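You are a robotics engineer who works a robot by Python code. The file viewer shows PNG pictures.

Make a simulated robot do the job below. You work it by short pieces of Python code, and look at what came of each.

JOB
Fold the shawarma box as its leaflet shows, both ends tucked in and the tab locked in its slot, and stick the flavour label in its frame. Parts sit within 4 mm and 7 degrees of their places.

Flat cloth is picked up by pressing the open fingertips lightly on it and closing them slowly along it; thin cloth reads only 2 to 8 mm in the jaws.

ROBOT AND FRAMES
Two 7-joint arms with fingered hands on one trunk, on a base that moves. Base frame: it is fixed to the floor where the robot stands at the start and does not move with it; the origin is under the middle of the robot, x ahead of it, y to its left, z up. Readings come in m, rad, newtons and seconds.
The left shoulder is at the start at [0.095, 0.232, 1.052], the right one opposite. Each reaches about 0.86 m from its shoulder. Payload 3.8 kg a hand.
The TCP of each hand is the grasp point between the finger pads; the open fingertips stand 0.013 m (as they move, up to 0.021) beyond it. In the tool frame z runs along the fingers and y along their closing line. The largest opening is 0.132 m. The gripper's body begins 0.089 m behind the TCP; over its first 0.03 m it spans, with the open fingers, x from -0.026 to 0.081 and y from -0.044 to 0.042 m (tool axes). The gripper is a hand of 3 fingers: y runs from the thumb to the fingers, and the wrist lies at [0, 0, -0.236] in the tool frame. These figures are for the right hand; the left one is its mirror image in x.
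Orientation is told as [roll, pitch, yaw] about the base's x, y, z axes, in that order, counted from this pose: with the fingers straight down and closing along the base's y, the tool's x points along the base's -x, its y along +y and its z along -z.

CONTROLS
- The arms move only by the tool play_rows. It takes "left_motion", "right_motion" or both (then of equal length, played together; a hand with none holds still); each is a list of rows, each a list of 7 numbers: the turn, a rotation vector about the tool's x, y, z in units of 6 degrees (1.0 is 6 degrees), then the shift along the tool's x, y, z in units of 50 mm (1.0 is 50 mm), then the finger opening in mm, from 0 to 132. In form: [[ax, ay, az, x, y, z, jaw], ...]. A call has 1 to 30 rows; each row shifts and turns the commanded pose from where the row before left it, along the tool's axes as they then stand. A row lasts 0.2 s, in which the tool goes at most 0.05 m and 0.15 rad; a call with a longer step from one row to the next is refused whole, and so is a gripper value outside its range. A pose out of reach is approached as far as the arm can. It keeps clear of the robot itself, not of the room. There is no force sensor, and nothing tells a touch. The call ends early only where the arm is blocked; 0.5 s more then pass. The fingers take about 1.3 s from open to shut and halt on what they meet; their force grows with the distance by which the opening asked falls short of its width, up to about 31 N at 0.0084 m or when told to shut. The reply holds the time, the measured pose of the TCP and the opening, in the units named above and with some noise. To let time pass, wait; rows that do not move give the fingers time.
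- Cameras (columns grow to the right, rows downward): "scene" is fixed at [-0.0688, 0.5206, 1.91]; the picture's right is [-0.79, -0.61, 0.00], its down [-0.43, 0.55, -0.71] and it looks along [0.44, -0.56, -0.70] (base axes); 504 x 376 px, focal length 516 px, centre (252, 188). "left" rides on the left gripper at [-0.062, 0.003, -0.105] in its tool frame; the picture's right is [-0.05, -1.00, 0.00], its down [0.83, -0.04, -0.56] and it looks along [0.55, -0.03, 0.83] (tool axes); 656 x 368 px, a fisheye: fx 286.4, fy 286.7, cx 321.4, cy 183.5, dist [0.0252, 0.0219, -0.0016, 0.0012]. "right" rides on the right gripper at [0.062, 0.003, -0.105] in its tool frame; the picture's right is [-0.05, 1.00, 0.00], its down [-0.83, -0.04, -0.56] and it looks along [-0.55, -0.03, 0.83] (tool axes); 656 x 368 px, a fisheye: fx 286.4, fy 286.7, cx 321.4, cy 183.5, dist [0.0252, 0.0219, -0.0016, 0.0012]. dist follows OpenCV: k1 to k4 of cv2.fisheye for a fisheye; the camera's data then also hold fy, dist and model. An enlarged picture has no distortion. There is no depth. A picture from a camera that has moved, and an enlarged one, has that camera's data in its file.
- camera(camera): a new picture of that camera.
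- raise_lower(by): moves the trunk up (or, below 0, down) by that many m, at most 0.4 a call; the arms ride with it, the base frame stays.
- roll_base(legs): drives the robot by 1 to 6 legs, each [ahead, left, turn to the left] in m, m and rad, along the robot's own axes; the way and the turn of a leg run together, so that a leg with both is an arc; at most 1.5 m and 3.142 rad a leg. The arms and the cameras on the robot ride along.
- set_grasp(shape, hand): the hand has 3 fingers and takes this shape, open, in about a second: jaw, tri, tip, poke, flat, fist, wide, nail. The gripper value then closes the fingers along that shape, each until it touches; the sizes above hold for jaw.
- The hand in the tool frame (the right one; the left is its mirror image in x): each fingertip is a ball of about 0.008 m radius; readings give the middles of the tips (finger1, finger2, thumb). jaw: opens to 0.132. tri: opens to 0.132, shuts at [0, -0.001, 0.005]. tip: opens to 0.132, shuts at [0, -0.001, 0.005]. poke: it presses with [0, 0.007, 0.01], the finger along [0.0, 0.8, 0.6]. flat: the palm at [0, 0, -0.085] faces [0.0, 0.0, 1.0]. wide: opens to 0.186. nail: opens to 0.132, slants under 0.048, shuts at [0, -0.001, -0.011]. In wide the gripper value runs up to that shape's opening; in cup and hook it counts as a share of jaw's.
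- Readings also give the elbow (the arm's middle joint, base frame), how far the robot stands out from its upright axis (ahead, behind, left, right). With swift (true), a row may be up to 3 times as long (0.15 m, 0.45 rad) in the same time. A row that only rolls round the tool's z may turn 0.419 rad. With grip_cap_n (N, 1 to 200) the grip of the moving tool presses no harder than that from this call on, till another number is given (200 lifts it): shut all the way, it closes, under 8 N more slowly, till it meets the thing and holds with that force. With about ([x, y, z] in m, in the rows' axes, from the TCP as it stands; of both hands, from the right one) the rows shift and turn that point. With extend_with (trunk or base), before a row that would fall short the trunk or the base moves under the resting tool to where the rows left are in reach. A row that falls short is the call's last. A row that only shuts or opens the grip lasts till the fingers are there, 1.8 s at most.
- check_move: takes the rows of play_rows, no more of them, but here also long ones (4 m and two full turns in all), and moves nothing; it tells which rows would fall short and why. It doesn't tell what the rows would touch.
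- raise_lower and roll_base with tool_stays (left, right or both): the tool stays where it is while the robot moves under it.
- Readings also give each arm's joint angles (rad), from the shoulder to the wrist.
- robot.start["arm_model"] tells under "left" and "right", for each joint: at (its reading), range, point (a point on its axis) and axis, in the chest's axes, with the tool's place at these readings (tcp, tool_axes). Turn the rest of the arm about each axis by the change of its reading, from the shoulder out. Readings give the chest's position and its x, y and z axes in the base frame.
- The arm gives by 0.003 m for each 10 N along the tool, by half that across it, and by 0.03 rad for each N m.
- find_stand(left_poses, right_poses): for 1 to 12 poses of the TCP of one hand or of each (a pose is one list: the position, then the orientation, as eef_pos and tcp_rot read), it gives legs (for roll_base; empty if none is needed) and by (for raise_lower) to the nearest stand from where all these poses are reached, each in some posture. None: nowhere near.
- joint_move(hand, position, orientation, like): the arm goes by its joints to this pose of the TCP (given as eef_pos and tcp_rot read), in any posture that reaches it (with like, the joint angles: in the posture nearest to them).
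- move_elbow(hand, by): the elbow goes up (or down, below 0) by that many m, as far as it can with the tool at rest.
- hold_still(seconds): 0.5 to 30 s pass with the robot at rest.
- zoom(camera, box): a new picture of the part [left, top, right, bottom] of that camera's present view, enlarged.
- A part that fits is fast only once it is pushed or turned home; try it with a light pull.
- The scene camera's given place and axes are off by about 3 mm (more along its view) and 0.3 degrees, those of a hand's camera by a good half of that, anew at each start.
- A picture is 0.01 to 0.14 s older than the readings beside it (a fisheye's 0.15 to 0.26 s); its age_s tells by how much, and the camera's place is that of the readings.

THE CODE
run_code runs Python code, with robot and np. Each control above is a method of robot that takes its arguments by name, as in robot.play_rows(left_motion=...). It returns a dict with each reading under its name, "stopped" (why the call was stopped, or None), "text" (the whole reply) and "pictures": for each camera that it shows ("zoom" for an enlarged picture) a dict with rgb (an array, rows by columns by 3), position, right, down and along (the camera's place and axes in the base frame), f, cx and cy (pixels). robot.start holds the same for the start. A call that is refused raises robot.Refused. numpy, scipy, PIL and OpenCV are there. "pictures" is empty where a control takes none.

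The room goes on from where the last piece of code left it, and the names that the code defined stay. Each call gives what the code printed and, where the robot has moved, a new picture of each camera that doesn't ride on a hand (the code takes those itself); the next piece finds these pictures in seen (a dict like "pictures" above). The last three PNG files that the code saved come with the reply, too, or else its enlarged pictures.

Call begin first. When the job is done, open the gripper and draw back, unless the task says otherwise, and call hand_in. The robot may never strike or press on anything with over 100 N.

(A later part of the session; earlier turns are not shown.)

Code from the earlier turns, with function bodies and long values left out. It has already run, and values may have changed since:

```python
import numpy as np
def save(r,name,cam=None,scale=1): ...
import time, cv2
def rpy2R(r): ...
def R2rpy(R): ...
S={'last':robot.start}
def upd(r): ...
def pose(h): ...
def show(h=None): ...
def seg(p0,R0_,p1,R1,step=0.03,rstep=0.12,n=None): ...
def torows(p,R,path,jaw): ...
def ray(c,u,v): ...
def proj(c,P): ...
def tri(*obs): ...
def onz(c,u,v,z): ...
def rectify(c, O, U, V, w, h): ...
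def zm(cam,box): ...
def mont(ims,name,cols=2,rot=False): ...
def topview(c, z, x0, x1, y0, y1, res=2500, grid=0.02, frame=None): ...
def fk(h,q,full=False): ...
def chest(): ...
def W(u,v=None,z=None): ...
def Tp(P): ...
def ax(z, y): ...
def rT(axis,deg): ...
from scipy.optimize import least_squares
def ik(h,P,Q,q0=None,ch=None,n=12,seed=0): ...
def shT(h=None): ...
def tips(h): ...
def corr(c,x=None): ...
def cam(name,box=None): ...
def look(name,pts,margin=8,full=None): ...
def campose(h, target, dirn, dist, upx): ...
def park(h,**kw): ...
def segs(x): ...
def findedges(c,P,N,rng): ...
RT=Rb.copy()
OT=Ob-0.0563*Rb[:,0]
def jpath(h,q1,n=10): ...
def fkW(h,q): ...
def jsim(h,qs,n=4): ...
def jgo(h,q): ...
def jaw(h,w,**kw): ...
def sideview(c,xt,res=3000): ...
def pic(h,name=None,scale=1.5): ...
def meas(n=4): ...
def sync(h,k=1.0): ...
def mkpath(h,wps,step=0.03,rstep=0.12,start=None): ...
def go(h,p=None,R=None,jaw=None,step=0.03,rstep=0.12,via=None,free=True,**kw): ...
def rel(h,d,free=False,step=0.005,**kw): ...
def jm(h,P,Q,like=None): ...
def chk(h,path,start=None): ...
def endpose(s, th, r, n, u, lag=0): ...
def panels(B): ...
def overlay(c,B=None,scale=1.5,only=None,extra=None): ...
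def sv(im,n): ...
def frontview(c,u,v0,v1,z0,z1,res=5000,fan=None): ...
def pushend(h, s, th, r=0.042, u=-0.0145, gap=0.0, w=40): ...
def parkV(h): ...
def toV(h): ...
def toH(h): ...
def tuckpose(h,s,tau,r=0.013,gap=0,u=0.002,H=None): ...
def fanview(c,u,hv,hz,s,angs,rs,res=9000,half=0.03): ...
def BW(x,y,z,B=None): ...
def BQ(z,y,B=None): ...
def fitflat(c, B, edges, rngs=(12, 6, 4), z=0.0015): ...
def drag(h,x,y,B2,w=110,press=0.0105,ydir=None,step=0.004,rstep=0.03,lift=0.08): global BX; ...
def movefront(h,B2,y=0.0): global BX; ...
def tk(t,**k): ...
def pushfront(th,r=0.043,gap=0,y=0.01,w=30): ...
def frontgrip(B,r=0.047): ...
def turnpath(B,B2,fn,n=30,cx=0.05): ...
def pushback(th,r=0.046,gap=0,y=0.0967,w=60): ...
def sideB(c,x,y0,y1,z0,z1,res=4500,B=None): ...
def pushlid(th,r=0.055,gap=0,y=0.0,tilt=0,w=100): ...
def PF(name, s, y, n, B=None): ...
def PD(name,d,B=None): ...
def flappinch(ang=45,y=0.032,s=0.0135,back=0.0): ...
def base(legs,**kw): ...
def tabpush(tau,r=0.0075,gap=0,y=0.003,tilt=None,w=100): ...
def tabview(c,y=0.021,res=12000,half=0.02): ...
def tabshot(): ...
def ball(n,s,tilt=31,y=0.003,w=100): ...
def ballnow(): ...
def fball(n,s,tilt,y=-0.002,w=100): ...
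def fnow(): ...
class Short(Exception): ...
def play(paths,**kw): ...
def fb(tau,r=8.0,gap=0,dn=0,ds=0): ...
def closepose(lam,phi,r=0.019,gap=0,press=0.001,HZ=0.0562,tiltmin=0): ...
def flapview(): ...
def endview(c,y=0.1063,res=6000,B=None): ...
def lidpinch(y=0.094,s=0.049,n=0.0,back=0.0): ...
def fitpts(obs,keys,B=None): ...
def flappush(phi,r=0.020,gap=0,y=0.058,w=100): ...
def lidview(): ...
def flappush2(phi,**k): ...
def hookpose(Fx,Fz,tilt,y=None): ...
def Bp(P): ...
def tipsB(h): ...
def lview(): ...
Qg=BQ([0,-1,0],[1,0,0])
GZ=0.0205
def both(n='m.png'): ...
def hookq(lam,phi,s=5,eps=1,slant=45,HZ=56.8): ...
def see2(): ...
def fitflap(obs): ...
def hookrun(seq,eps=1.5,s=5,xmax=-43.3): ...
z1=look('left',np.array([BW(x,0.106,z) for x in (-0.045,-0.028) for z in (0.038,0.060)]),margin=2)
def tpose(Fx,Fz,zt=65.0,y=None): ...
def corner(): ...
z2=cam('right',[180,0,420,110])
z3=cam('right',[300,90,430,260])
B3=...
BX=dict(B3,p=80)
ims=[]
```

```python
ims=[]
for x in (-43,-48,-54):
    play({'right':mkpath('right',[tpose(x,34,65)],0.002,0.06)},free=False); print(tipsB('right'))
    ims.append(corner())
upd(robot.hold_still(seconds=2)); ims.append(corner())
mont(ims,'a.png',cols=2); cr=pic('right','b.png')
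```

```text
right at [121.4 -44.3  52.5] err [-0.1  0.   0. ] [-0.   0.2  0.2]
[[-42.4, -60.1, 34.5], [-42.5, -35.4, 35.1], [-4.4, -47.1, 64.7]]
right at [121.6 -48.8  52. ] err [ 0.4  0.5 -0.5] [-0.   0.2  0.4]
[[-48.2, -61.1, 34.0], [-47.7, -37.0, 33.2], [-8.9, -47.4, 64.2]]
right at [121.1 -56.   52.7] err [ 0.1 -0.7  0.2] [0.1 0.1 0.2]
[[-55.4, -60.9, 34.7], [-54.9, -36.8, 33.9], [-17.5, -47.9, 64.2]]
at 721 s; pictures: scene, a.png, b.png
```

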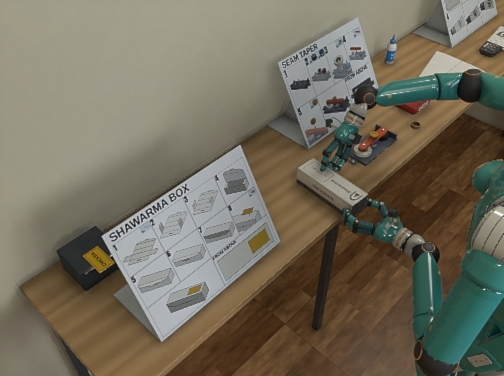

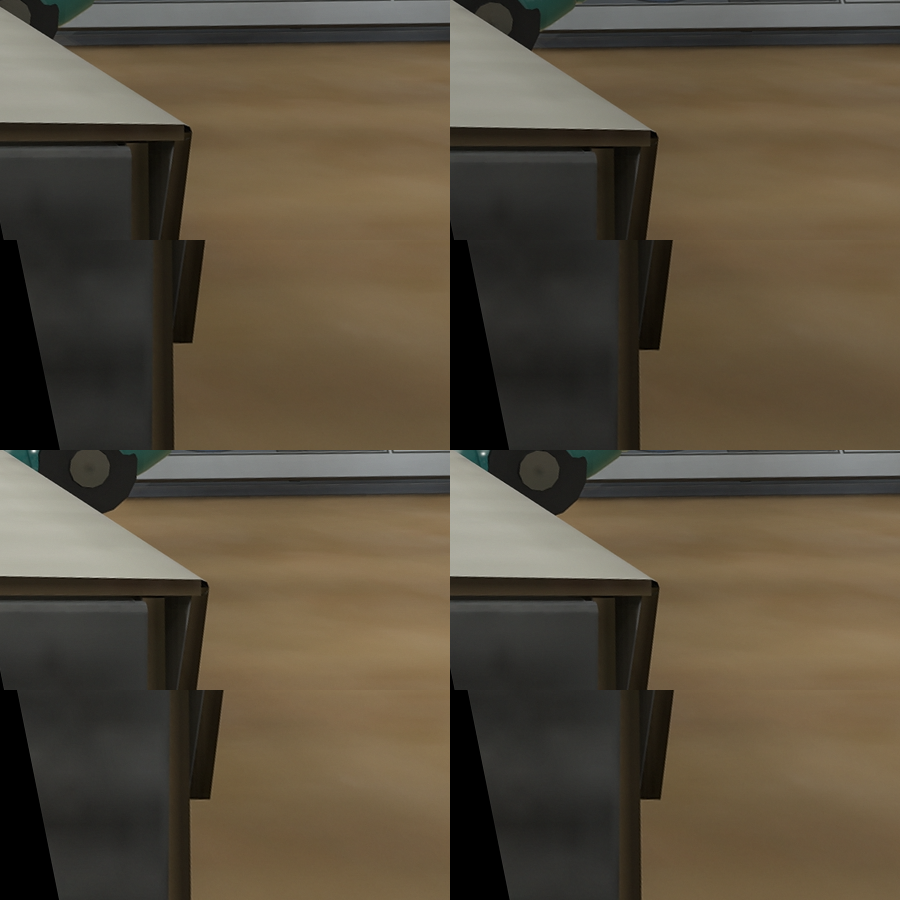

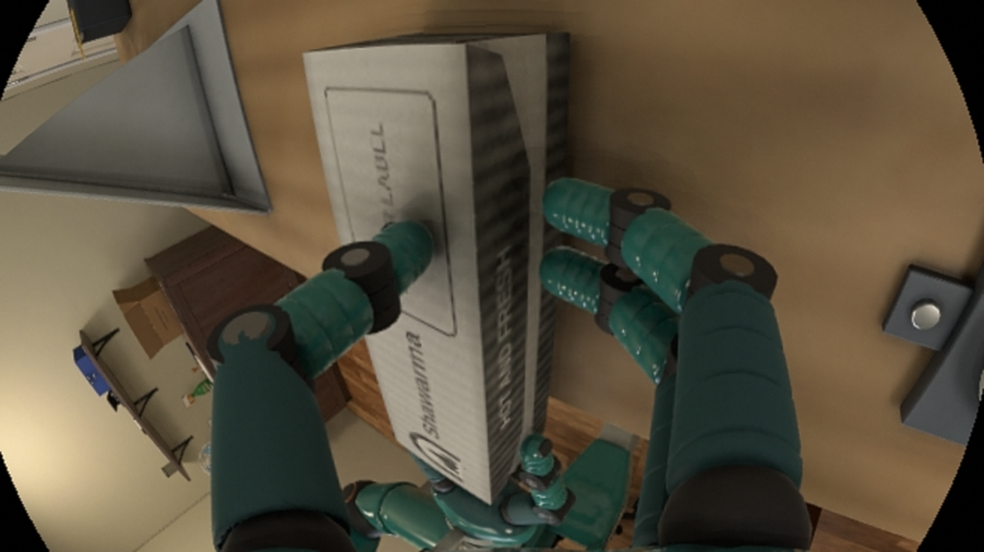

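```python
ims=[]
for zt in (66,67,68,69,70,71.5):
    play({'right':mkpath('right',[tpose(-54,34+zt-65,zt)],0.0005,0.06)},free=False); print(tipsB('right')[2])
    ims.append(corner())
mont(ims,'a.png',cols=3)
```

```text
right at [120.8 -56.5  53.2] err [-0.1 -1.1 -0.3] [0.1 0.2 0.2]
[-17.1, -48.1, 65.5]
right at [121.8 -56.3  53.1] err [ 0.9 -1.  -1.4] [-0.1  0.2  0.1]
[-16.9, -49.1, 65.3]
right at [121.9 -56.   54.7] err [ 0.9 -0.7 -0.8] [-0.1  0.2  0.1]
[-16.6, -49.2, 66.9]
right at [120.9 -56.1  57.3] err [-0.  -0.8  0.8] [-0.1  0.2  0.1]
[-16.8, -48.2, 69.5]
right at [121.  -56.1  57.4] err [ 0.  -0.8 -0.1] [-0.1  0.1  0.1]
[-16.8, -48.3, 69.6]
right at [120.5 -55.7  59.3] err [-0.4 -0.3  0.3] [-0.1  0.2  0.1]
[-16.3, -47.8, 71.5]
at 725 s; pictures: scene, a.png
```

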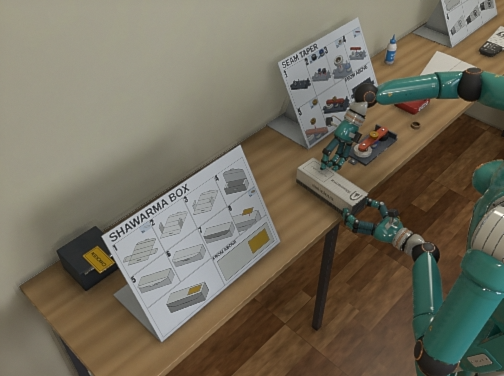

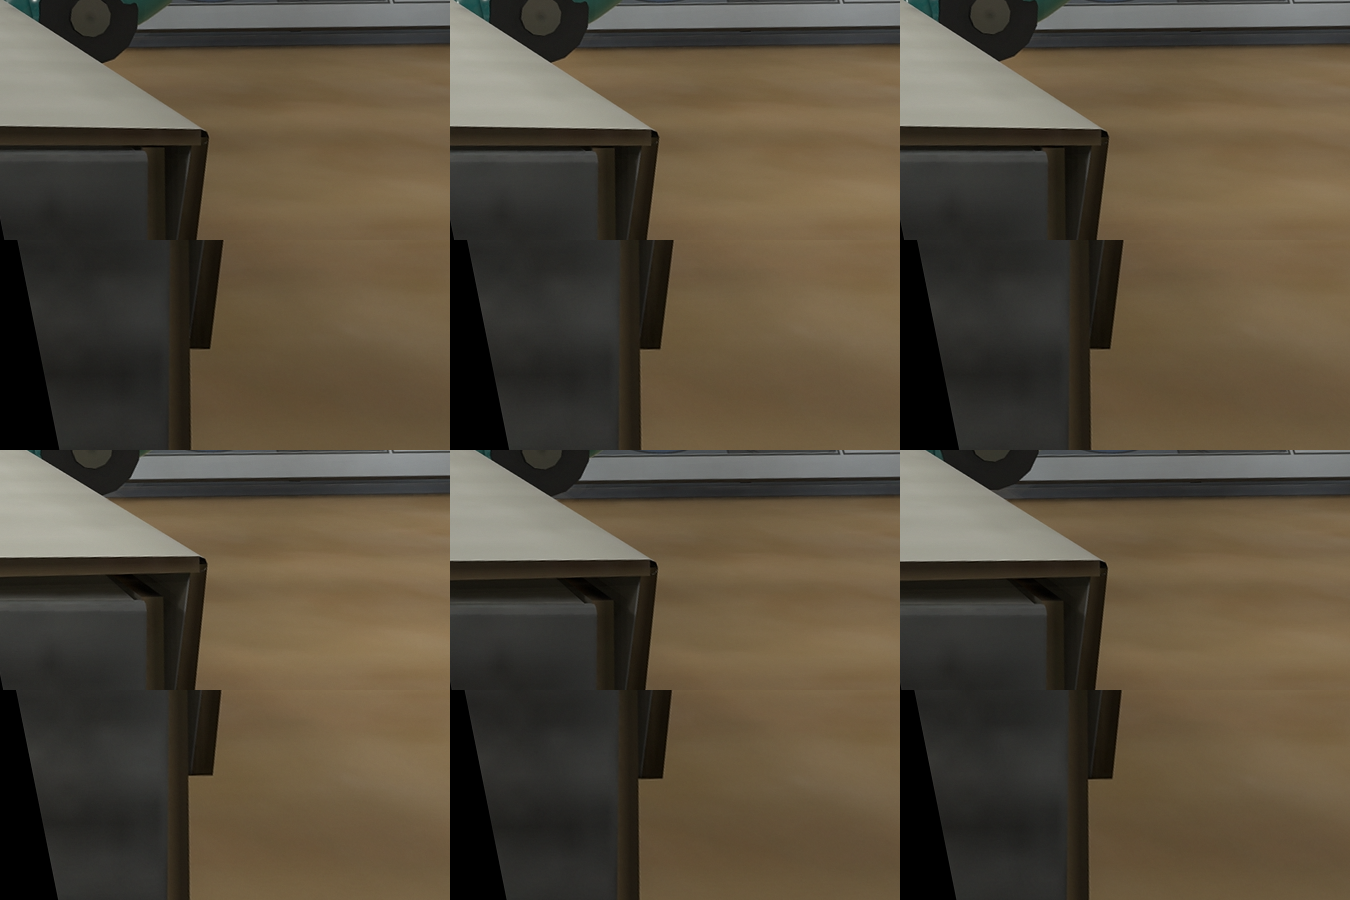

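```python
ims=[corner()]
upd(robot.hold_still(seconds=20)); ims.append(corner())
play({'right':mkpath('right',[tpose(-54,34+69.5-65,69.5)],0.001,0.06)},free=False)
for w in (70,74,80):
    r=jaw('left',w,grip_cap_n=14); print(r['left_gripper_width'],tipsB('left')); ims.append(corner())
upd(robot.hold_still(seconds=5)); ims.append(corner())
mont(ims,'a.png',cols=3)
cl,cr=both()
```

```text
right at [121.7 -56.7  56.6] err [ 0.8 -1.3 -0.4] [-0.1  0.1  0.1]
0.0687 [[46.0, 92.0, 32.9], [45.6, 91.6, 9.8], [-41.7, 92.2, 21.0]]
0.0726 [[47.0, 91.8, 33.2], [47.8, 91.8, 9.6], [-43.3, 92.6, 21.0]]
0.0776 [[50.3, 91.1, 33.2], [51.4, 91.7, 10.0], [-45.8, 92.6, 21.4]]
at 753 s; pictures: scene, a.png, m.png
```

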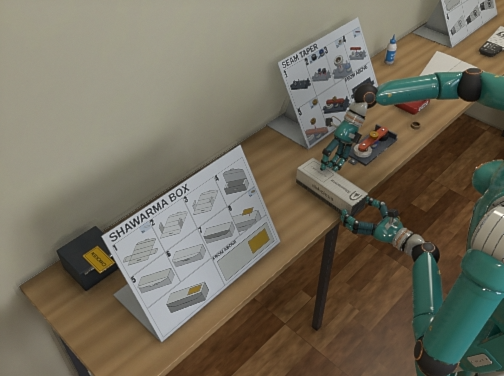

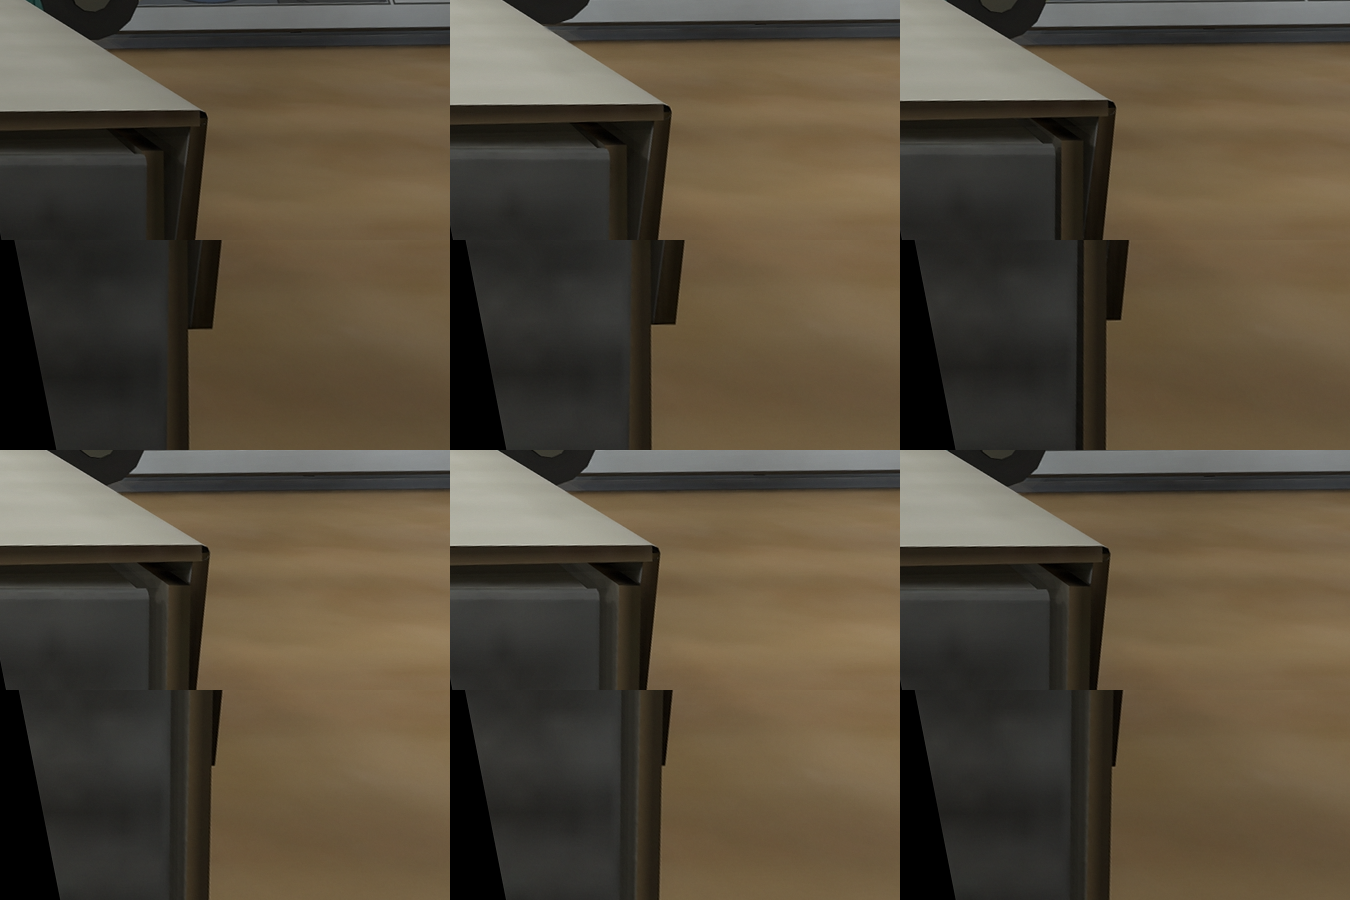

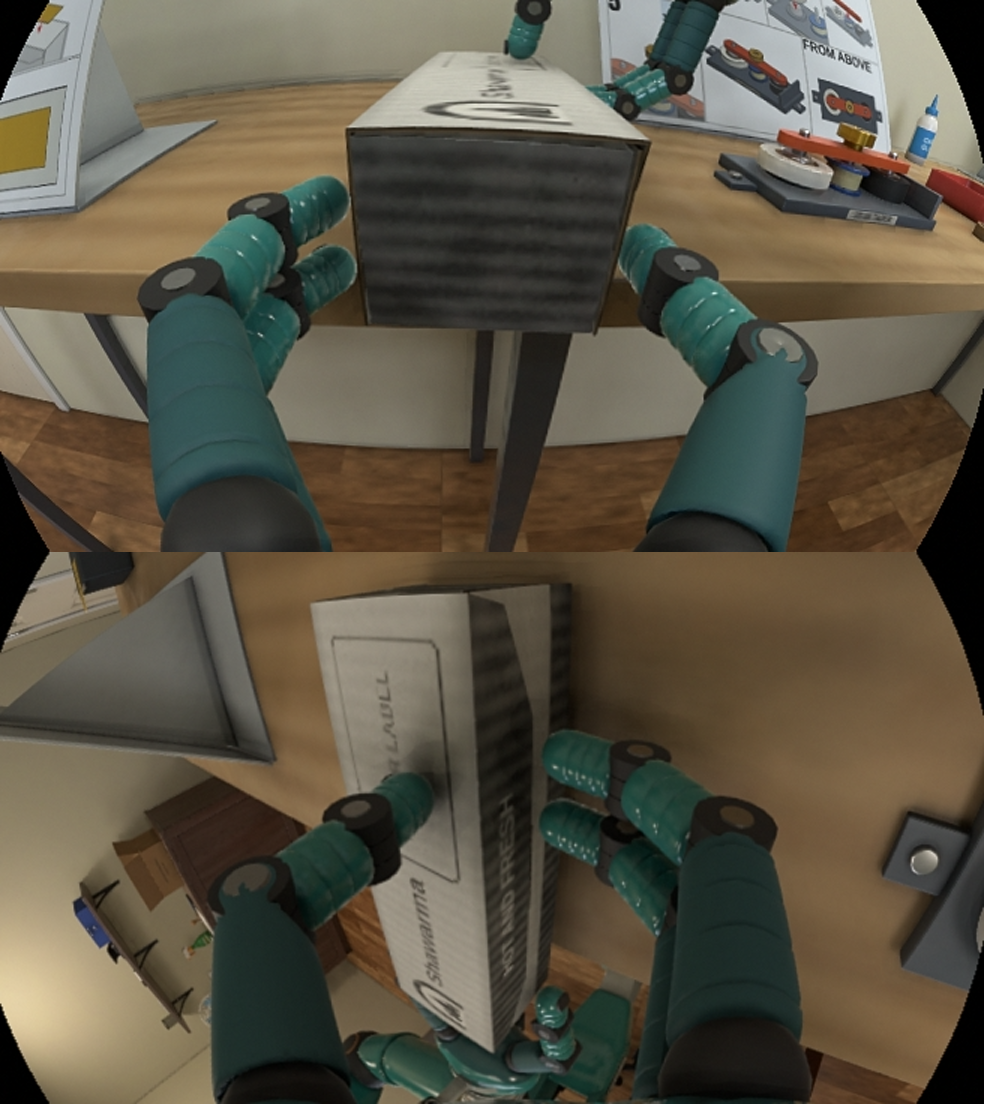

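```python
jaw('left',108,grip_cap_n=14)
play({'right':mkpath('right',[tpose(-58,45,76),hookpose(-85,60,45)],0.005,0.08),'left':mkpath('left',[(BW(0.001,0.15,GZ+0.004),Qg),(BW(0.001,0.17,0.04),Qg)],0.008)},free=True)
print(tipsB('right'),tipsB('left'))
cl,cr=both()
```

```text
right at [121.2 -88.3  79.1] err [ 1.9  0.5 -1.2] [ 0.  -0.1  0.2]
left at [-95.3  -4.5  39.6] err [-0.4  1.3 -0.4] [0.2 0.  0.2]
[[-85.2, -62.6, 59.2], [-84.6, -38.5, 58.4], [-50.7, -49.9, 94.1]] [[63.4, 165.4, 51.6], [63.8, 165.5, 27.8], [-60.8, 166.6, 39.1]]
at 757 s; pictures: scene, m.png
```

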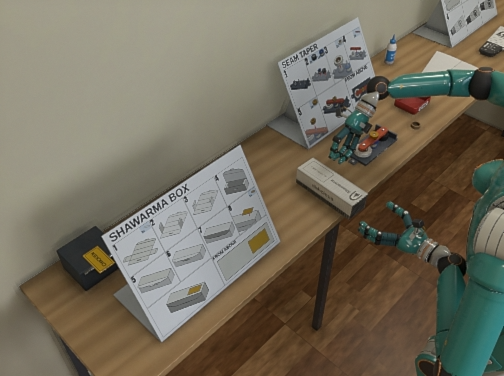

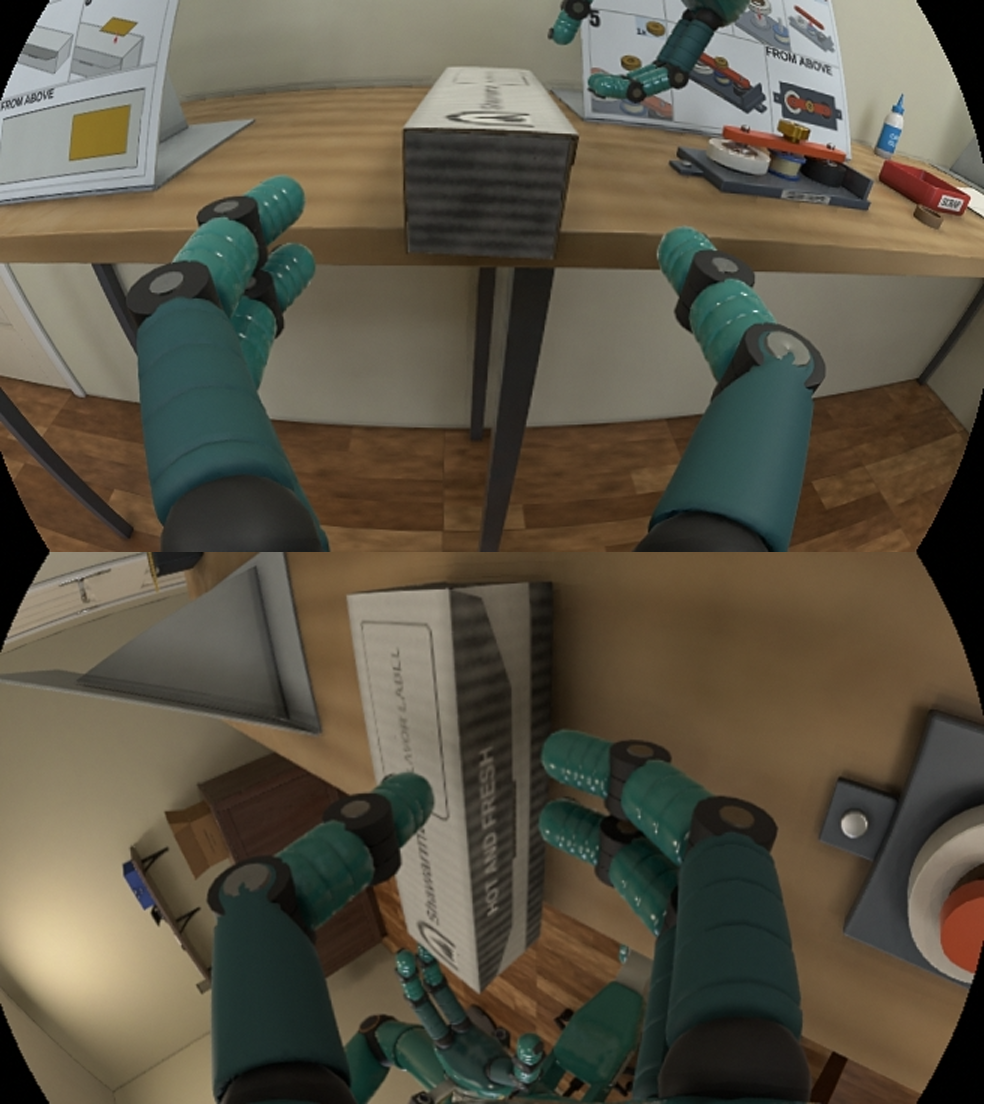

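```python
z2=look('right',np.array([PF('f',s,y,0) for s in (0.015,0.045) for y in (-0.035,0.035)]))
z3=look('right',np.array([BW(x,-0.106,z) for x in (-0.04,0.04) for z in (0,0.06)]))
z1=look('left',np.array([BW(x,0.106,z) for x in (-0.04,0.04) for z in (0,0.06)]+[BW(0,-0.106,0.06)]))
sv(z2['rgb'],'a.png'); sv(z3['rgb'],'b.png'); sv(z1['rgb'],'c.png')
```

```text
at 757 s; pictures: a.png, b.png, c.png
```

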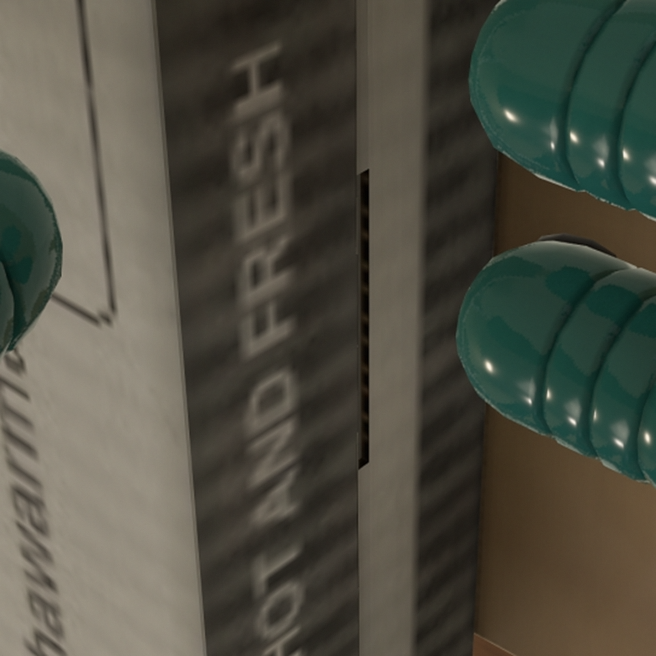

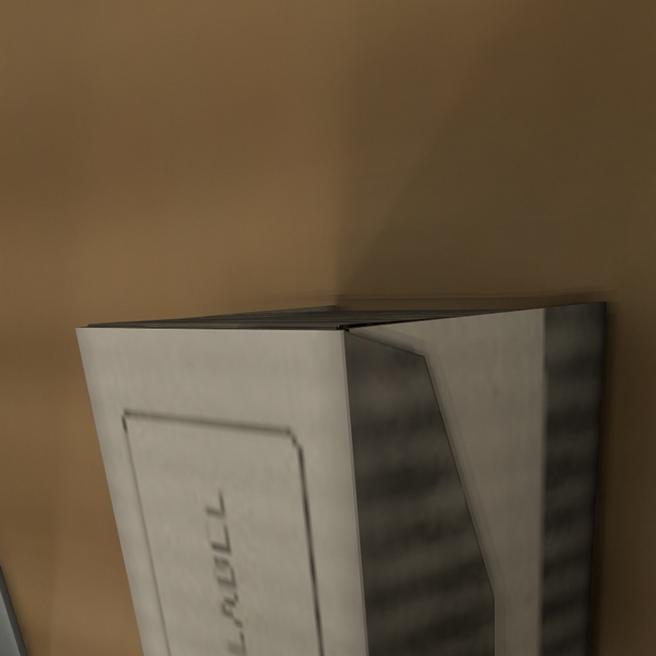

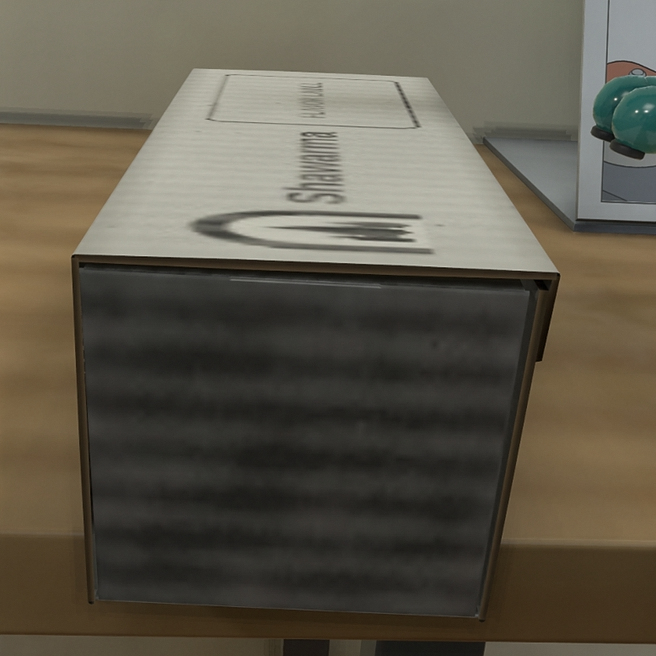

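```python
s1=cam('scene',[40,215,140,305]); sv(cv2.resize(s1['rgb'],None,fx=2,fy=2,interpolation=cv2.INTER_CUBIC),'a.png')
s2=cam('scene',[90,130,300,350]); sv(cv2.resize(s2['rgb'],None,fx=2,fy=2,interpolation=cv2.INTER_CUBIC),'b.png')
print(S['last']['text'])
```

```text
time_s: 756.8
left_eef_pos: [0.2458, -0.4617, 0.8411]
left_tcp_rot: [1.29, -1.568, -1.448]
left_gripper_width: 0.1054
left_shape: jaw
left_fingertips: [[-0.0118, 0.0612, 0.005], [0.012, 0.0615, 0.0049], [0.0003, -0.063, 0.0039]]
left_joint angles: [0.054, 0.478, -0.96, 2.162, 1.684, 1.005, -0.089]
left_elbow: [-0.108, -0.1519, 0.8498]
right_eef_pos: [0.4519, -0.5686, 0.8806]
right_tcp_rot: [-0.786, 0.002, 2.989]
right_gripper_width: 0.0323
right_shape: jaw
right_fingertips: [[0.0127, 0.0241, 0.0041], [-0.0114, 0.0241, 0.0052], [0.0002, -0.0251, 0.0039]]
right_joint angles: [1.433, 0.721, -1.101, 1.258, -1.213, 0.955, -0.93]
right_elbow: [0.1785, -0.9023, 1.0727]
left joints allow a turn about the tool's z of: [2.967, -2.967]
right joints allow a turn about the tool's z of: [4.887, -2.094]
trunk travel left (down, up): [-0.445, 0.037]
robot x, y, heading: [-0.1323, -0.5216, -0.102]
stands out: [0.666, 0.28, 0.442, 0.421]
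chest position: [-0.1187, -0.5218, 1.1508]
chest axes: [[0.9548, -0.1006, -0.2799], [0.1048, 0.9945, 0.0], [0.2783, -0.0293, 0.96]]
at 757 s; pictures: a.png, b.png
```

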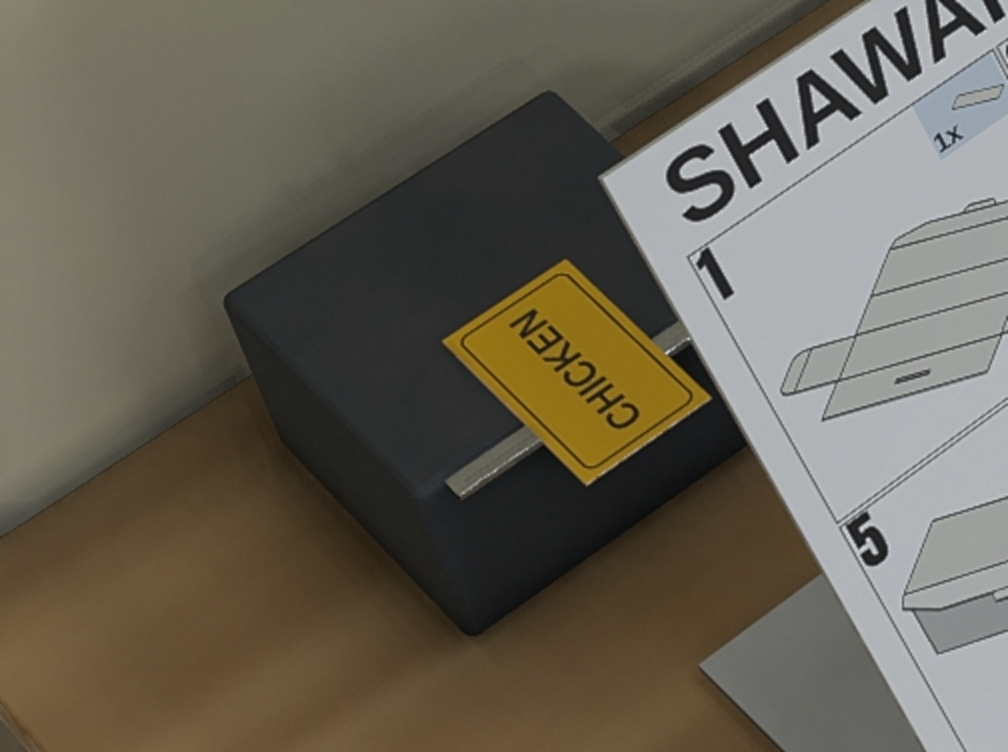

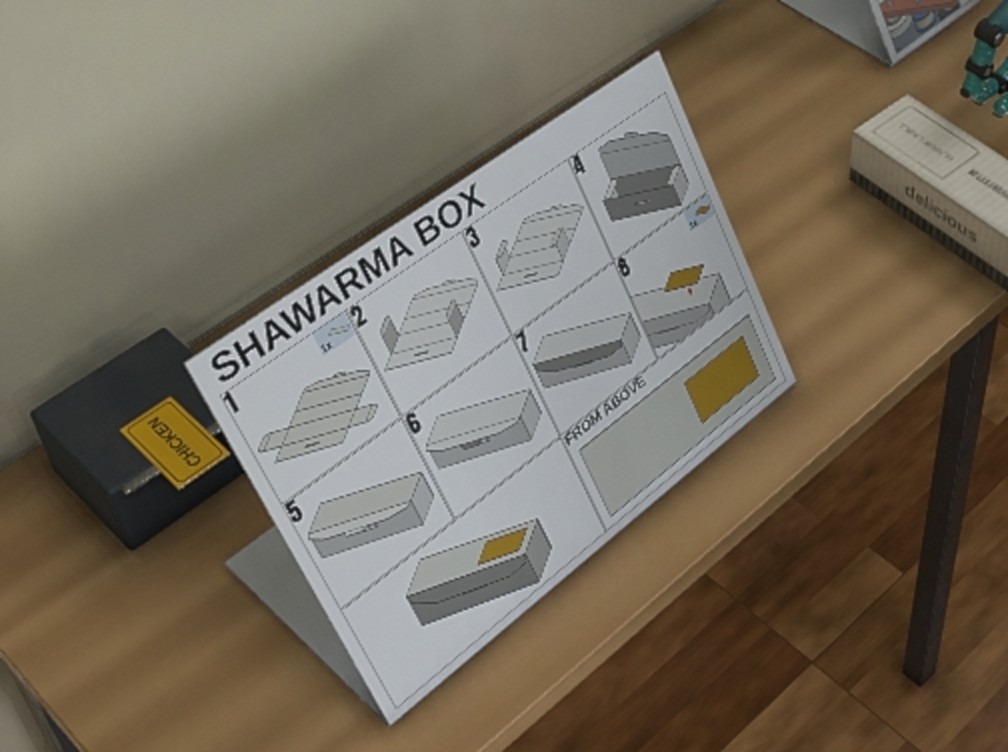

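```python
def onzT(c,u,v,z): return Tp(onz(c,u,v,OT[2]+z))
def height(c,bot,top):
    B=onz(c,*bot,OT[2]); o=least_squares(lambda h: proj(c,B+np.array([0,0,h[0]]))[0]-np.array(top),[0.05]); return Tp(B),o.x[0],o.fun
print(height(s1,(473/2,635/2),(420/2,495/2))); print(height(s1,(282/2,442/2),(226/2,298/2)))
```

```text
(array([0.3081, 0.6877, 0.    ]), np.float64(0.07131522559268665), array([-0.7727,  0.3019]))
(array([0.4135, 0.6891, 0.    ]), np.float64(0.07179566682851231), array([-2.0465,  0.8632]))
at 757 s; pictures: none, as the robot has not moved
```

```python
for zz in (0.072,0.076):
    L=[onzT(s1,u/2,v/2,zz) for u,v in [(586,485),(711,399),(566,260),(443,341)]]
    print(np.round(np.array(L)*1000,1), np.round([np.linalg.norm(L[i]-L[(i+1)%4])*1000 for i in range(4)],1))
print('far right top',onzT(s1,550/2,91/2,0.0715),'bar',onzT(s1,457/2,487/2,0.072))
print('leaflet BL',onzT(s2,390/2,722/2,0),'BR',onzT(s2,796/2,383/2,0),'foot back-left',onzT(s2,226/2,565/2,0))
print('leaflet TL',Tp(np.array([0.614,0.161,1.069])))
o,d=ray(s2,186/2,365/2); 
for zz in (0.26,0.276,0.29): print(onzT(s2,186/2,365/2,zz),onzT(s2,659/2,51/2,zz))
print('table left end',onzT(s2,0,650/2,0),onzT(s2,75/2,750/2,0))
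print('robot',Tp(np.array([-0.1323,-0.5216,0.8])))
```

```text
[[275.5 651.7  72. ]
 [275.2 607.8  72. ]
 [351.2 607.6  72. ]
 [351.3 651.2  72. ]] [43.9 76.  43.7 75.9]
[[272.4 652.8  76. ]
 [272.1 609.1  76. ]
 [347.8 608.8  76. ]
 [348.  652.3  76. ]] [43.7 75.7 43.5 75.6]
far right top [0.4136 0.5716 0.0715] bar [0.302  0.6783 0.072 ]
leaflet BL [0.0607 0.6431 0.    ] BR [0.0601 0.2248 0.    ] foot back-left [0.2473 0.6469 0.    ]
leaflet TL [0.2027 0.6546 0.2675]
[0.2085 0.646  0.26  ] [0.2119 0.2242 0.26  ]
[0.1948 0.6515 0.276 ] [0.1982 0.2377 0.276 ]
[0.1829 0.6563 0.29  ] [0.1861 0.2494 0.29  ]
table left end [0.3035 0.8    0.    ] [0.1981 0.8048 0.    ]
robot [-0.4647 -0.1053 -0.0015]
at 757 s; pictures: none, as the robot has not moved
```

```python
go('right',W(0.09,-0.095,0.15),hookpose(0,0,35)[1],step=0.02)
P,Q=campose('right',Tp(BW(0,-0.045,0.058)),[0.0,0.35,-1],0.23,[1,0,0])
print(Tp(P),np.round(RT.T@Q,2))
chk('right',mkpath('right',[(P,Q)]))
cr=pic('right','b.png')
```

```text
right at [ 89.4 -96.5 150.5] err [-0.6 -1.5  0.5] [ 0.3  0.3 -0.1]
[ 0.1261 -0.0534  0.1599] [[ 0.83 -0.    0.55]
 [-0.17 -0.95  0.25]
 [ 0.53 -0.3  -0.79]]
['every row is in reach', 'right fingertips at the last pose, as now bent (base frame): [[0.471, -0.559, 0.956], [0.451, -0.553, 0.944], [0.465, -0.51, 0.965]]']
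at 758 s; pictures: scene, b.png
```

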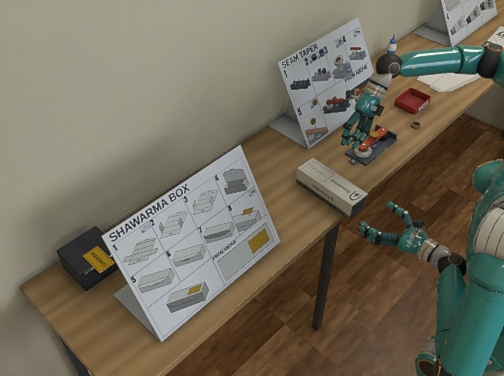

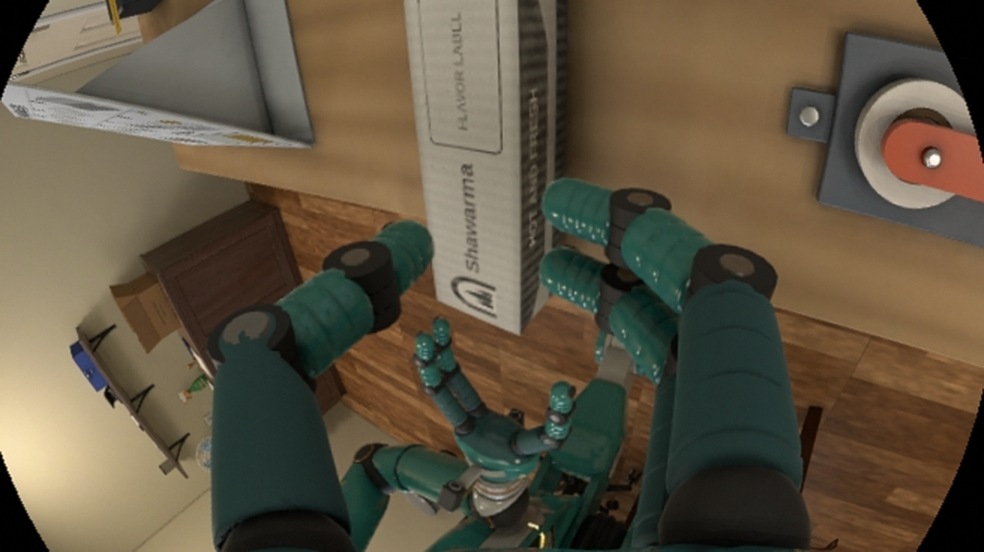

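```python
go('right',P,Q,jaw=90,step=0.02)
def lidview(c,z=0.0585,y0=-0.12,y1=0.12,res=4000,xw=0.045):
    O=BW(xw,y1,z); return rectify(c,O,BW(xw,y0,z)-O,BW(-xw,y1,z)-O,int((y1-y0)*res),int(2*xw*res))
z1=look('right',np.array([BW(x,y,0.058) for x in (-0.045,0.045) for y in (-0.12,0.12)]))
z2=look('right',np.array([BW(x,y,0.058) for x in (-0.04,0.04) for y in (-0.112,0.0)]))
sv(z1['rgb'],'a.png'); sv(z2['rgb'],'b.png'); sv(lidview(z1),'c.png')
```

```text
right at [125.4 -53.9 160.8] err [-0.7 -0.6  0.9] [0.1 0.  0.1]
at 760 s; pictures: scene, a.png, b.png, c.png
```

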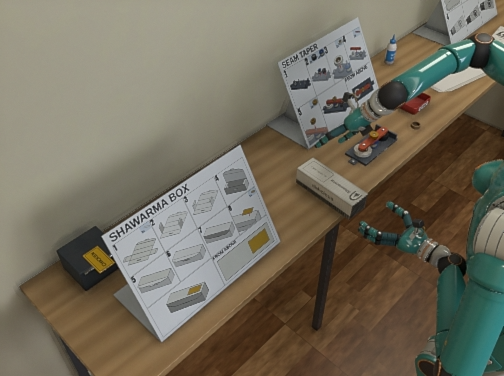

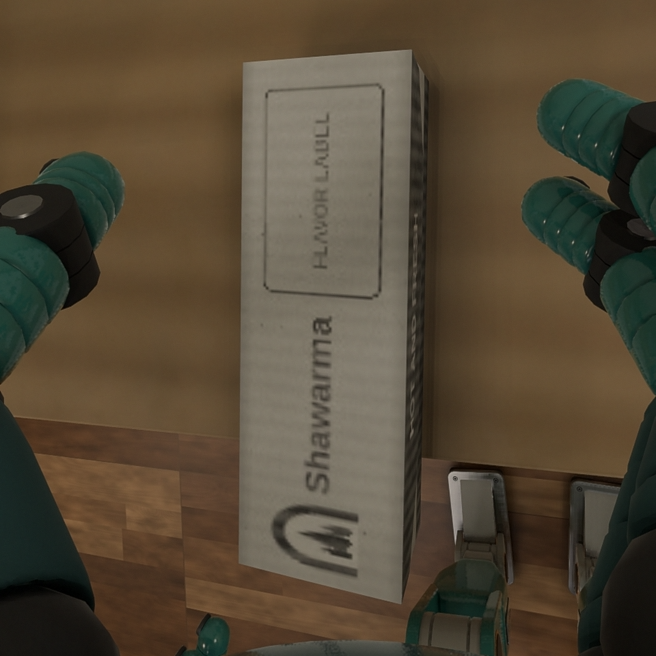

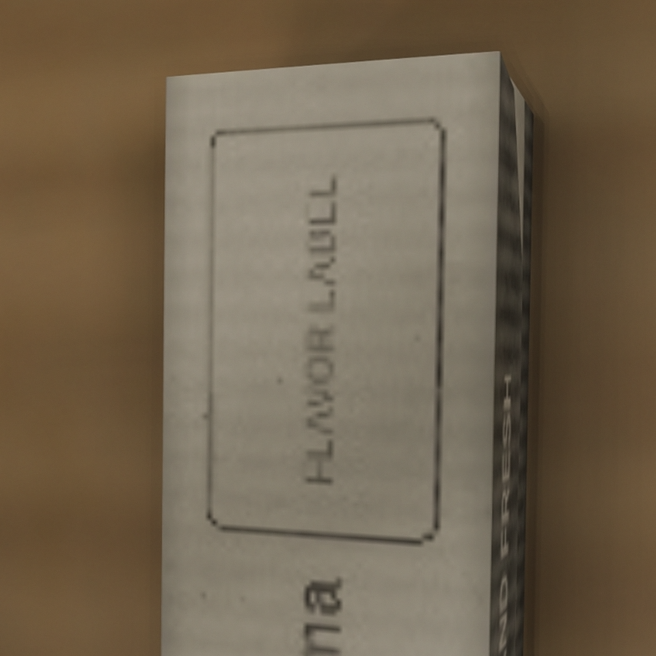

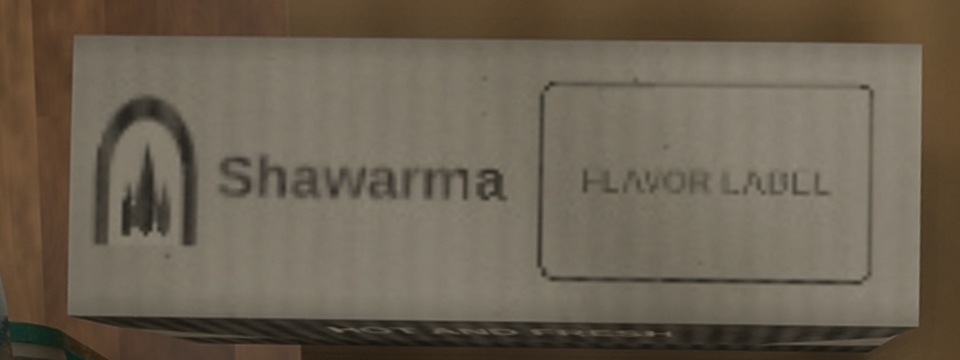

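```python
FRY=-0.0528
go('right',W(0.06,-0.15,0.22),ax([0.35,0.1,-1],[0,-1,0]),jaw=40,step=0.025)
parkV('right')
psi=np.radians(50); Qk=ax([np.cos(psi),-np.sin(psi),0],[0,0,1])
go('left',W(-0.10,0.04,0.10),None,jaw=30,step=0.02)
path=mkpath('left',[(W(-0.09,0.06,0.13),ax([1,0,0],[0,0.5,1])),(W(-0.09,0.06,0.13),ax([1,-0.5,0],[0,0,1]))]); chk('left',path)
poses=[list(W(0.288,0.638,0.072))+list(R2rpy(Qk)),list(W(0.288-0.08,0.638+0.095,0.072))+list(R2rpy(Qk))]
print(robot.find_stand(left_poses=[[float(x) for x in p] for p in poses])['text'])
c,C=chest()
for du,dv,dz in [(0.075,0.53,0),(0.075,0.6,0),(0.12,0.6,0),(0.075,0.6,-0.1),(0.12,0.7,-0.05)]:
    ch=(c+RT@np.array([du,dv,dz]),C)
    print(du,dv,dz,ik('left',W(0.288,0.638,0.072),Qk,q0=np.array(S['last']['left_joint angles']),ch=ch,n=4)[:2])
```

```text
right at [  61.3 -150.1  219.2] err [ 1.3 -0.1 -0.8] [ 0.1 -0.2  0.3]
right at [ -42.5 -240.8  262. ] err [-2.5 -0.8  2. ] [ 0.   0.1 -0.1]
left at [-101.5   40.3  100.9] err [-1.5  0.3  0.9] [0.2 0.1 0. ]
['every row is in reach', 'left fingertips at the last pose, as now bent (base frame): [[0.256, -0.411, 0.957], [0.269, -0.39, 0.957], [0.262, -0.4, 0.9]]']
legs: [[0.225, 0.375, 0.0]]
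by: -0.1
0.075 0.53 0 [(1.0, array([ 1.18,  0.98, -1.42,  1.04,  0.73,  0.79,  0.66]), array([-0.11,  0.87,  0.24])), (0.7, array([ 0.77,  0.55, -0.08,  1.02,  2.16, -0.88, -1.64]), array([-0.16,  0.8 ,  0.11]))]
0.075 0.6 0 [(1.08, array([ 1.24,  0.92, -1.48,  1.15,  0.92,  0.68,  0.46]), array([-0.09,  0.92,  0.24])), (0.77, array([ 0.77,  0.47, -0.16,  1.13,  2.09, -0.73, -1.58]), array([-0.16,  0.85,  0.1 ]))]
0.12 0.6 0 [(1.14, array([ 0.89,  0.93, -0.95,  1.38,  0.39,  0.45,  0.67]), array([-0.11,  0.95,  0.19])), (1.11, array([ 1.17,  1.02, -1.46,  1.38,  1.04,  0.63,  0.26]), array([-0.07,  0.95,  0.25]))]
0.075 0.6 -0.1 [(1.09, array([ 1.38,  1.1 , -1.47,  1.42,  1.01,  0.52,  0.46]), array([-0.1 ,  0.95,  0.21])), (0.96, array([ 0.8 ,  0.56, -0.12,  1.39,  1.82, -0.68, -1.14]), array([-0.15,  0.87,  0.02]))]
0.12 0.7 -0.05 [(0.96, array([ 1.2 ,  0.92, -1.3 ,  1.56,  1.39,  0.37, -0.15]), array([-0.05,  1.02,  0.19])), (0.9, array([ 0.73,  0.5 , -0.38,  1.54,  1.72, -0.39, -1.08]), array([-0.13,  0.95,  0.04]))]
at 764 s; pictures: scene
```

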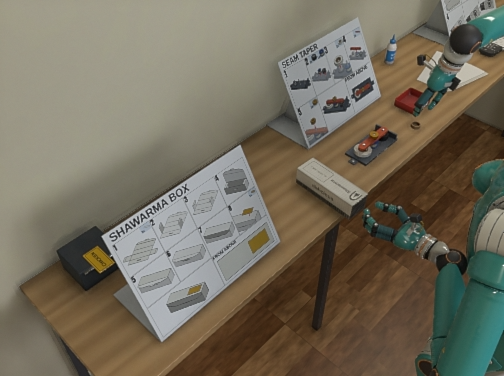

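```python
go('left',W(-0.11,0.08,0.15),ax([1,-0.5,0],[0,0,1]),via=[(W(-0.11,0.06,0.14),ax([1,0,0],[0,0.5,1]))])
print(S['last']['left_joint angles'],S['last']['stands out'])
r=base([[0.06,0.10,0],[0.0,0.2,0]])
cl=pic('left','a.png'); cr=pic('right','b.png')
```

```text
!! ["left hand out of reach, approached as far as the arm can: row 8 (row 8: the arm would meet the robot's body; short by 0.004 m and 0.087 rad)"]
left at [-107.6   55.3  129.6] err [  2.4 -24.7 -20.4] [-43.7  10.9  24.4]
Traceback (most recent call last):
  File "code138", line 2, in <module>
    go('left',W(-0.11,0.08,0.15),ax([1,-0.5,0],[0,0,1]),via=[(W(-0.11,0.06,0.14),ax([1,0,0],[0,0.5,1]))])
    ~~^^^^^^^^^^^^^^^^^^^^^^^^^^^^^^^^^^^^^^^^^^^^^^^^^^^^^^^^^^^^^^^^^^^^^^^^^^^^^^^^^^^^^^^^^^^^^^^^^^^
  File "code27", line 33, in go
    return play({h:mkpath(h,(via or [])+[(p,R)],step,rstep)},free=free,**kw)
  File "code78", line 6, in play
    if not ok: raise Short()
               ^^^^^^^^^^^^^
Short
at 766 s; pictures: scene
```

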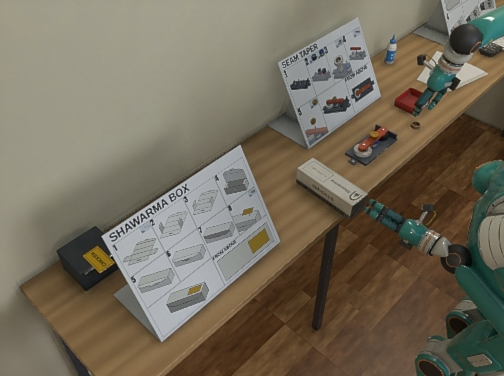

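```python
path=mkpath('left',[(W(-0.085,0.10,0.13),None),(W(-0.085,0.12,0.13),ax([1,-0.6,0],[0,0,1]))]); chk('left',path)
play({'left':path})
print(S['last']['left_joint angles'],S['last']['stands out'])
r=base([[0.06,0.10,0],[0.0,0.2,0]])
cl=pic('left','a.png'); cr=pic('right','b.png')
```

```text
["left hand would fall short: row 1, 2 (row 1: the arm would meet the robot's body; short by 0.014 m and 0.0 rad; another posture of the arm reaches the last pose; with extend_with the robot looks for a place from which the rows are in reach)", 'left fingertips at the last pose, as now bent (base frame): [[0.267, -0.352, 0.954], [0.281, -0.333, 0.954], [0.273, -0.342, 0.907]]']
!! ["left hand out of reach, approached as far as the arm can: row 1 (row 1: the arm would meet the robot's body; short by 0.009 m and 0.0 rad)"]
left at [-99.8  68.1 130.2] err [-14.8 -51.9   0.2] [-43.3  12.6  28.6]
Traceback (most recent call last):
  File "code139", line 3, in <module>
    play({'left':path})
    ~~~~^^^^^^^^^^^^^^^
  File "code78", line 6, in play
    if not ok: raise Short()
               ^^^^^^^^^^^^^
Short
at 767 s; pictures: scene
```

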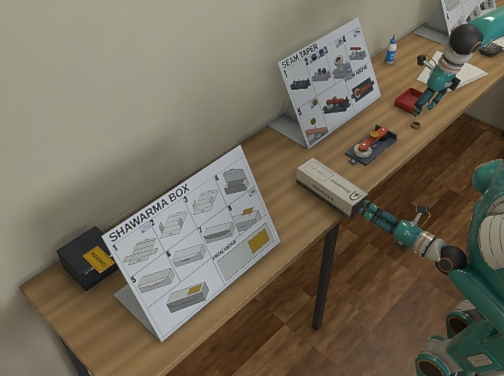

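```python
print(S['last']['text'])
shT('left')
print(np.round(RT.T@pose('left')[1],2))
for tgt,Qx in [(W(-0.09,0.07,0.09),None),(W(-0.06,0.07,0.13),None),(W(-0.10,0.12,0.13),None),(W(-0.10,0.068,0.17),None)]:
    chk('left',mkpath('left',[(tgt,Qx)],0.01))
for p in [(-0.085,0.12,0.13),(-0.06,0.15,0.13)]:
    print(ik('left',W(*p),ax([1,-0.6,0],[0,0,1]),q0=np.array(S['last']['left_joint angles']),n=4)[:3])
```

```text
time_s: 767.1
left_eef_pos: [0.2493, -0.389, 0.9317]
left_tcp_rot: [1.565, -0.779, -1.692]
left_gripper_width: 0.0308
left_shape: jaw
left_fingertips: [[-0.0128, 0.023, 0.0054], [0.012, 0.0224, 0.0049], [-0.0001, -0.0243, 0.0043]]
left_joint angles: [-0.454, -0.019, -0.407, 2.51, 2.51, 0.272, -1.965]
left_elbow: [-0.271, -0.2879, 0.8833]
left hand out of reach, approached as far as the arm can: row 1 (row 1: the arm would meet the robot's body; short by 0.009 m and 0.0 rad)
right_eef_pos: [0.2737, -0.7017, 1.063]
right_tcp_rot: [0.002, 0.243, 3.031]
right_gripper_width: 0.04
right_shape: jaw
right_fingertips: [[0.0116, 0.0267, 0.0051], [-0.0121, 0.0269, 0.0055], [-0.0002, -0.0289, 0.0043]]
right_joint angles: [2.063, 1.204, -1.307, 2.155, -1.396, 1.529, -0.148]
right_elbow: [0.1133, -0.9737, 1.2839]
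left joints allow a turn about the tool's z of: [1.571, -0.175]
trunk travel left (down, up): [-0.445, 0.037]
robot x, y, heading: [-0.1323, -0.5216, -0.102]
stands out: [0.475, 0.28, 0.306, 0.491]
chest position: [-0.1192, -0.521, 1.1505]
chest axes: [[0.9549, -0.1006, -0.2794], [0.1048, 0.9945, -0.0001], [0.2778, -0.0292, 0.9602]]
left T [-99.8  68.1 130.2] z [ 1.    -0.016 -0.004] y [0.014 0.702 0.712] w 0.0308 elb [-0.63  0.11  0.08] q [-0.45 -0.02 -0.41  2.51  2.51  0.27 -1.96]
[[ 0.01  0.01  1.  ]
 [ 0.71  0.7  -0.02]
 [-0.7   0.71 -0.  ]]
['every row is in reach', 'left fingertips at the last pose, as now bent (base frame): [[0.265, -0.381, 0.915], [0.267, -0.364, 0.898], [0.261, -0.405, 0.873]]']
['every row is in reach', 'left fingertips at the last pose, as now bent (base frame): [[0.295, -0.384, 0.955], [0.297, -0.367, 0.938], [0.291, -0.408, 0.913]]']
["left hand would fall short: row 1, 2, 3, 6 (row 1: the arm would meet the robot's body; short by 0.006 m and 0.0 rad; no clear posture reaches the last pose from here; it does with the base 0.0 m ahead and 0.1 to the left; it does with the tool turned by [0.0, 0.0, 0.262] rad about the base axes; with extend_with the robot looks for a place from which the rows are in reach)", 'left fingertips at the last pose, as now bent (base frame): [[0.26, -0.33, 0.955], [0.262, -0.313, 0.938], [0.256, -0.354, 0.913]]']
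['left hand would fall short: row 1, 2, 3, 4 (row 1: joint 4 at its end (1 is at the shoulder); short by 0.01 m and 0.0 rad; the last pose is in reach with the trunk moved by -0.4 m; with extend_with the robot looks for a place from which the rows are in reach)', 'left fingertips at the last pose, as now bent (base frame): [[0.255, -0.381, 0.995], [0.257, -0.364, 0.978], [0.251, -0.406, 0.953]]']
[(0.12, array([-0.3 ,  0.52,  0.09,  2.39,  1.57, -0.35, -1.02]), array([-0.58,  0.3 ,  0.1 ])), (0.11, array([-0.31,  0.85, -0.08,  2.39, -2.73, -0.02, -2.9 ]), array([-0.55,  0.38,  0.16])), (0.09, array([ 0.34,  1.57, -1.06,  2.42,  1.67,  0.88, -0.77]), array([-0.38,  0.46,  0.31]))]
[(0.21, array([-0.22,  0.44,  0.22,  2.3 ,  1.63, -0.52, -1.04]), array([-0.56,  0.28,  0.08])), (0.18, array([ 0.32,  1.62, -0.99,  2.33,  1.61,  0.84, -0.6 ]), array([-0.38,  0.46,  0.33])), (0.16, array([-0.26,  0.94, -0.04,  2.3 , -2.67, -0.08, -2.84]), array([-0.53,  0.4 ,  0.17]))]
at 767 s; pictures: scene
```

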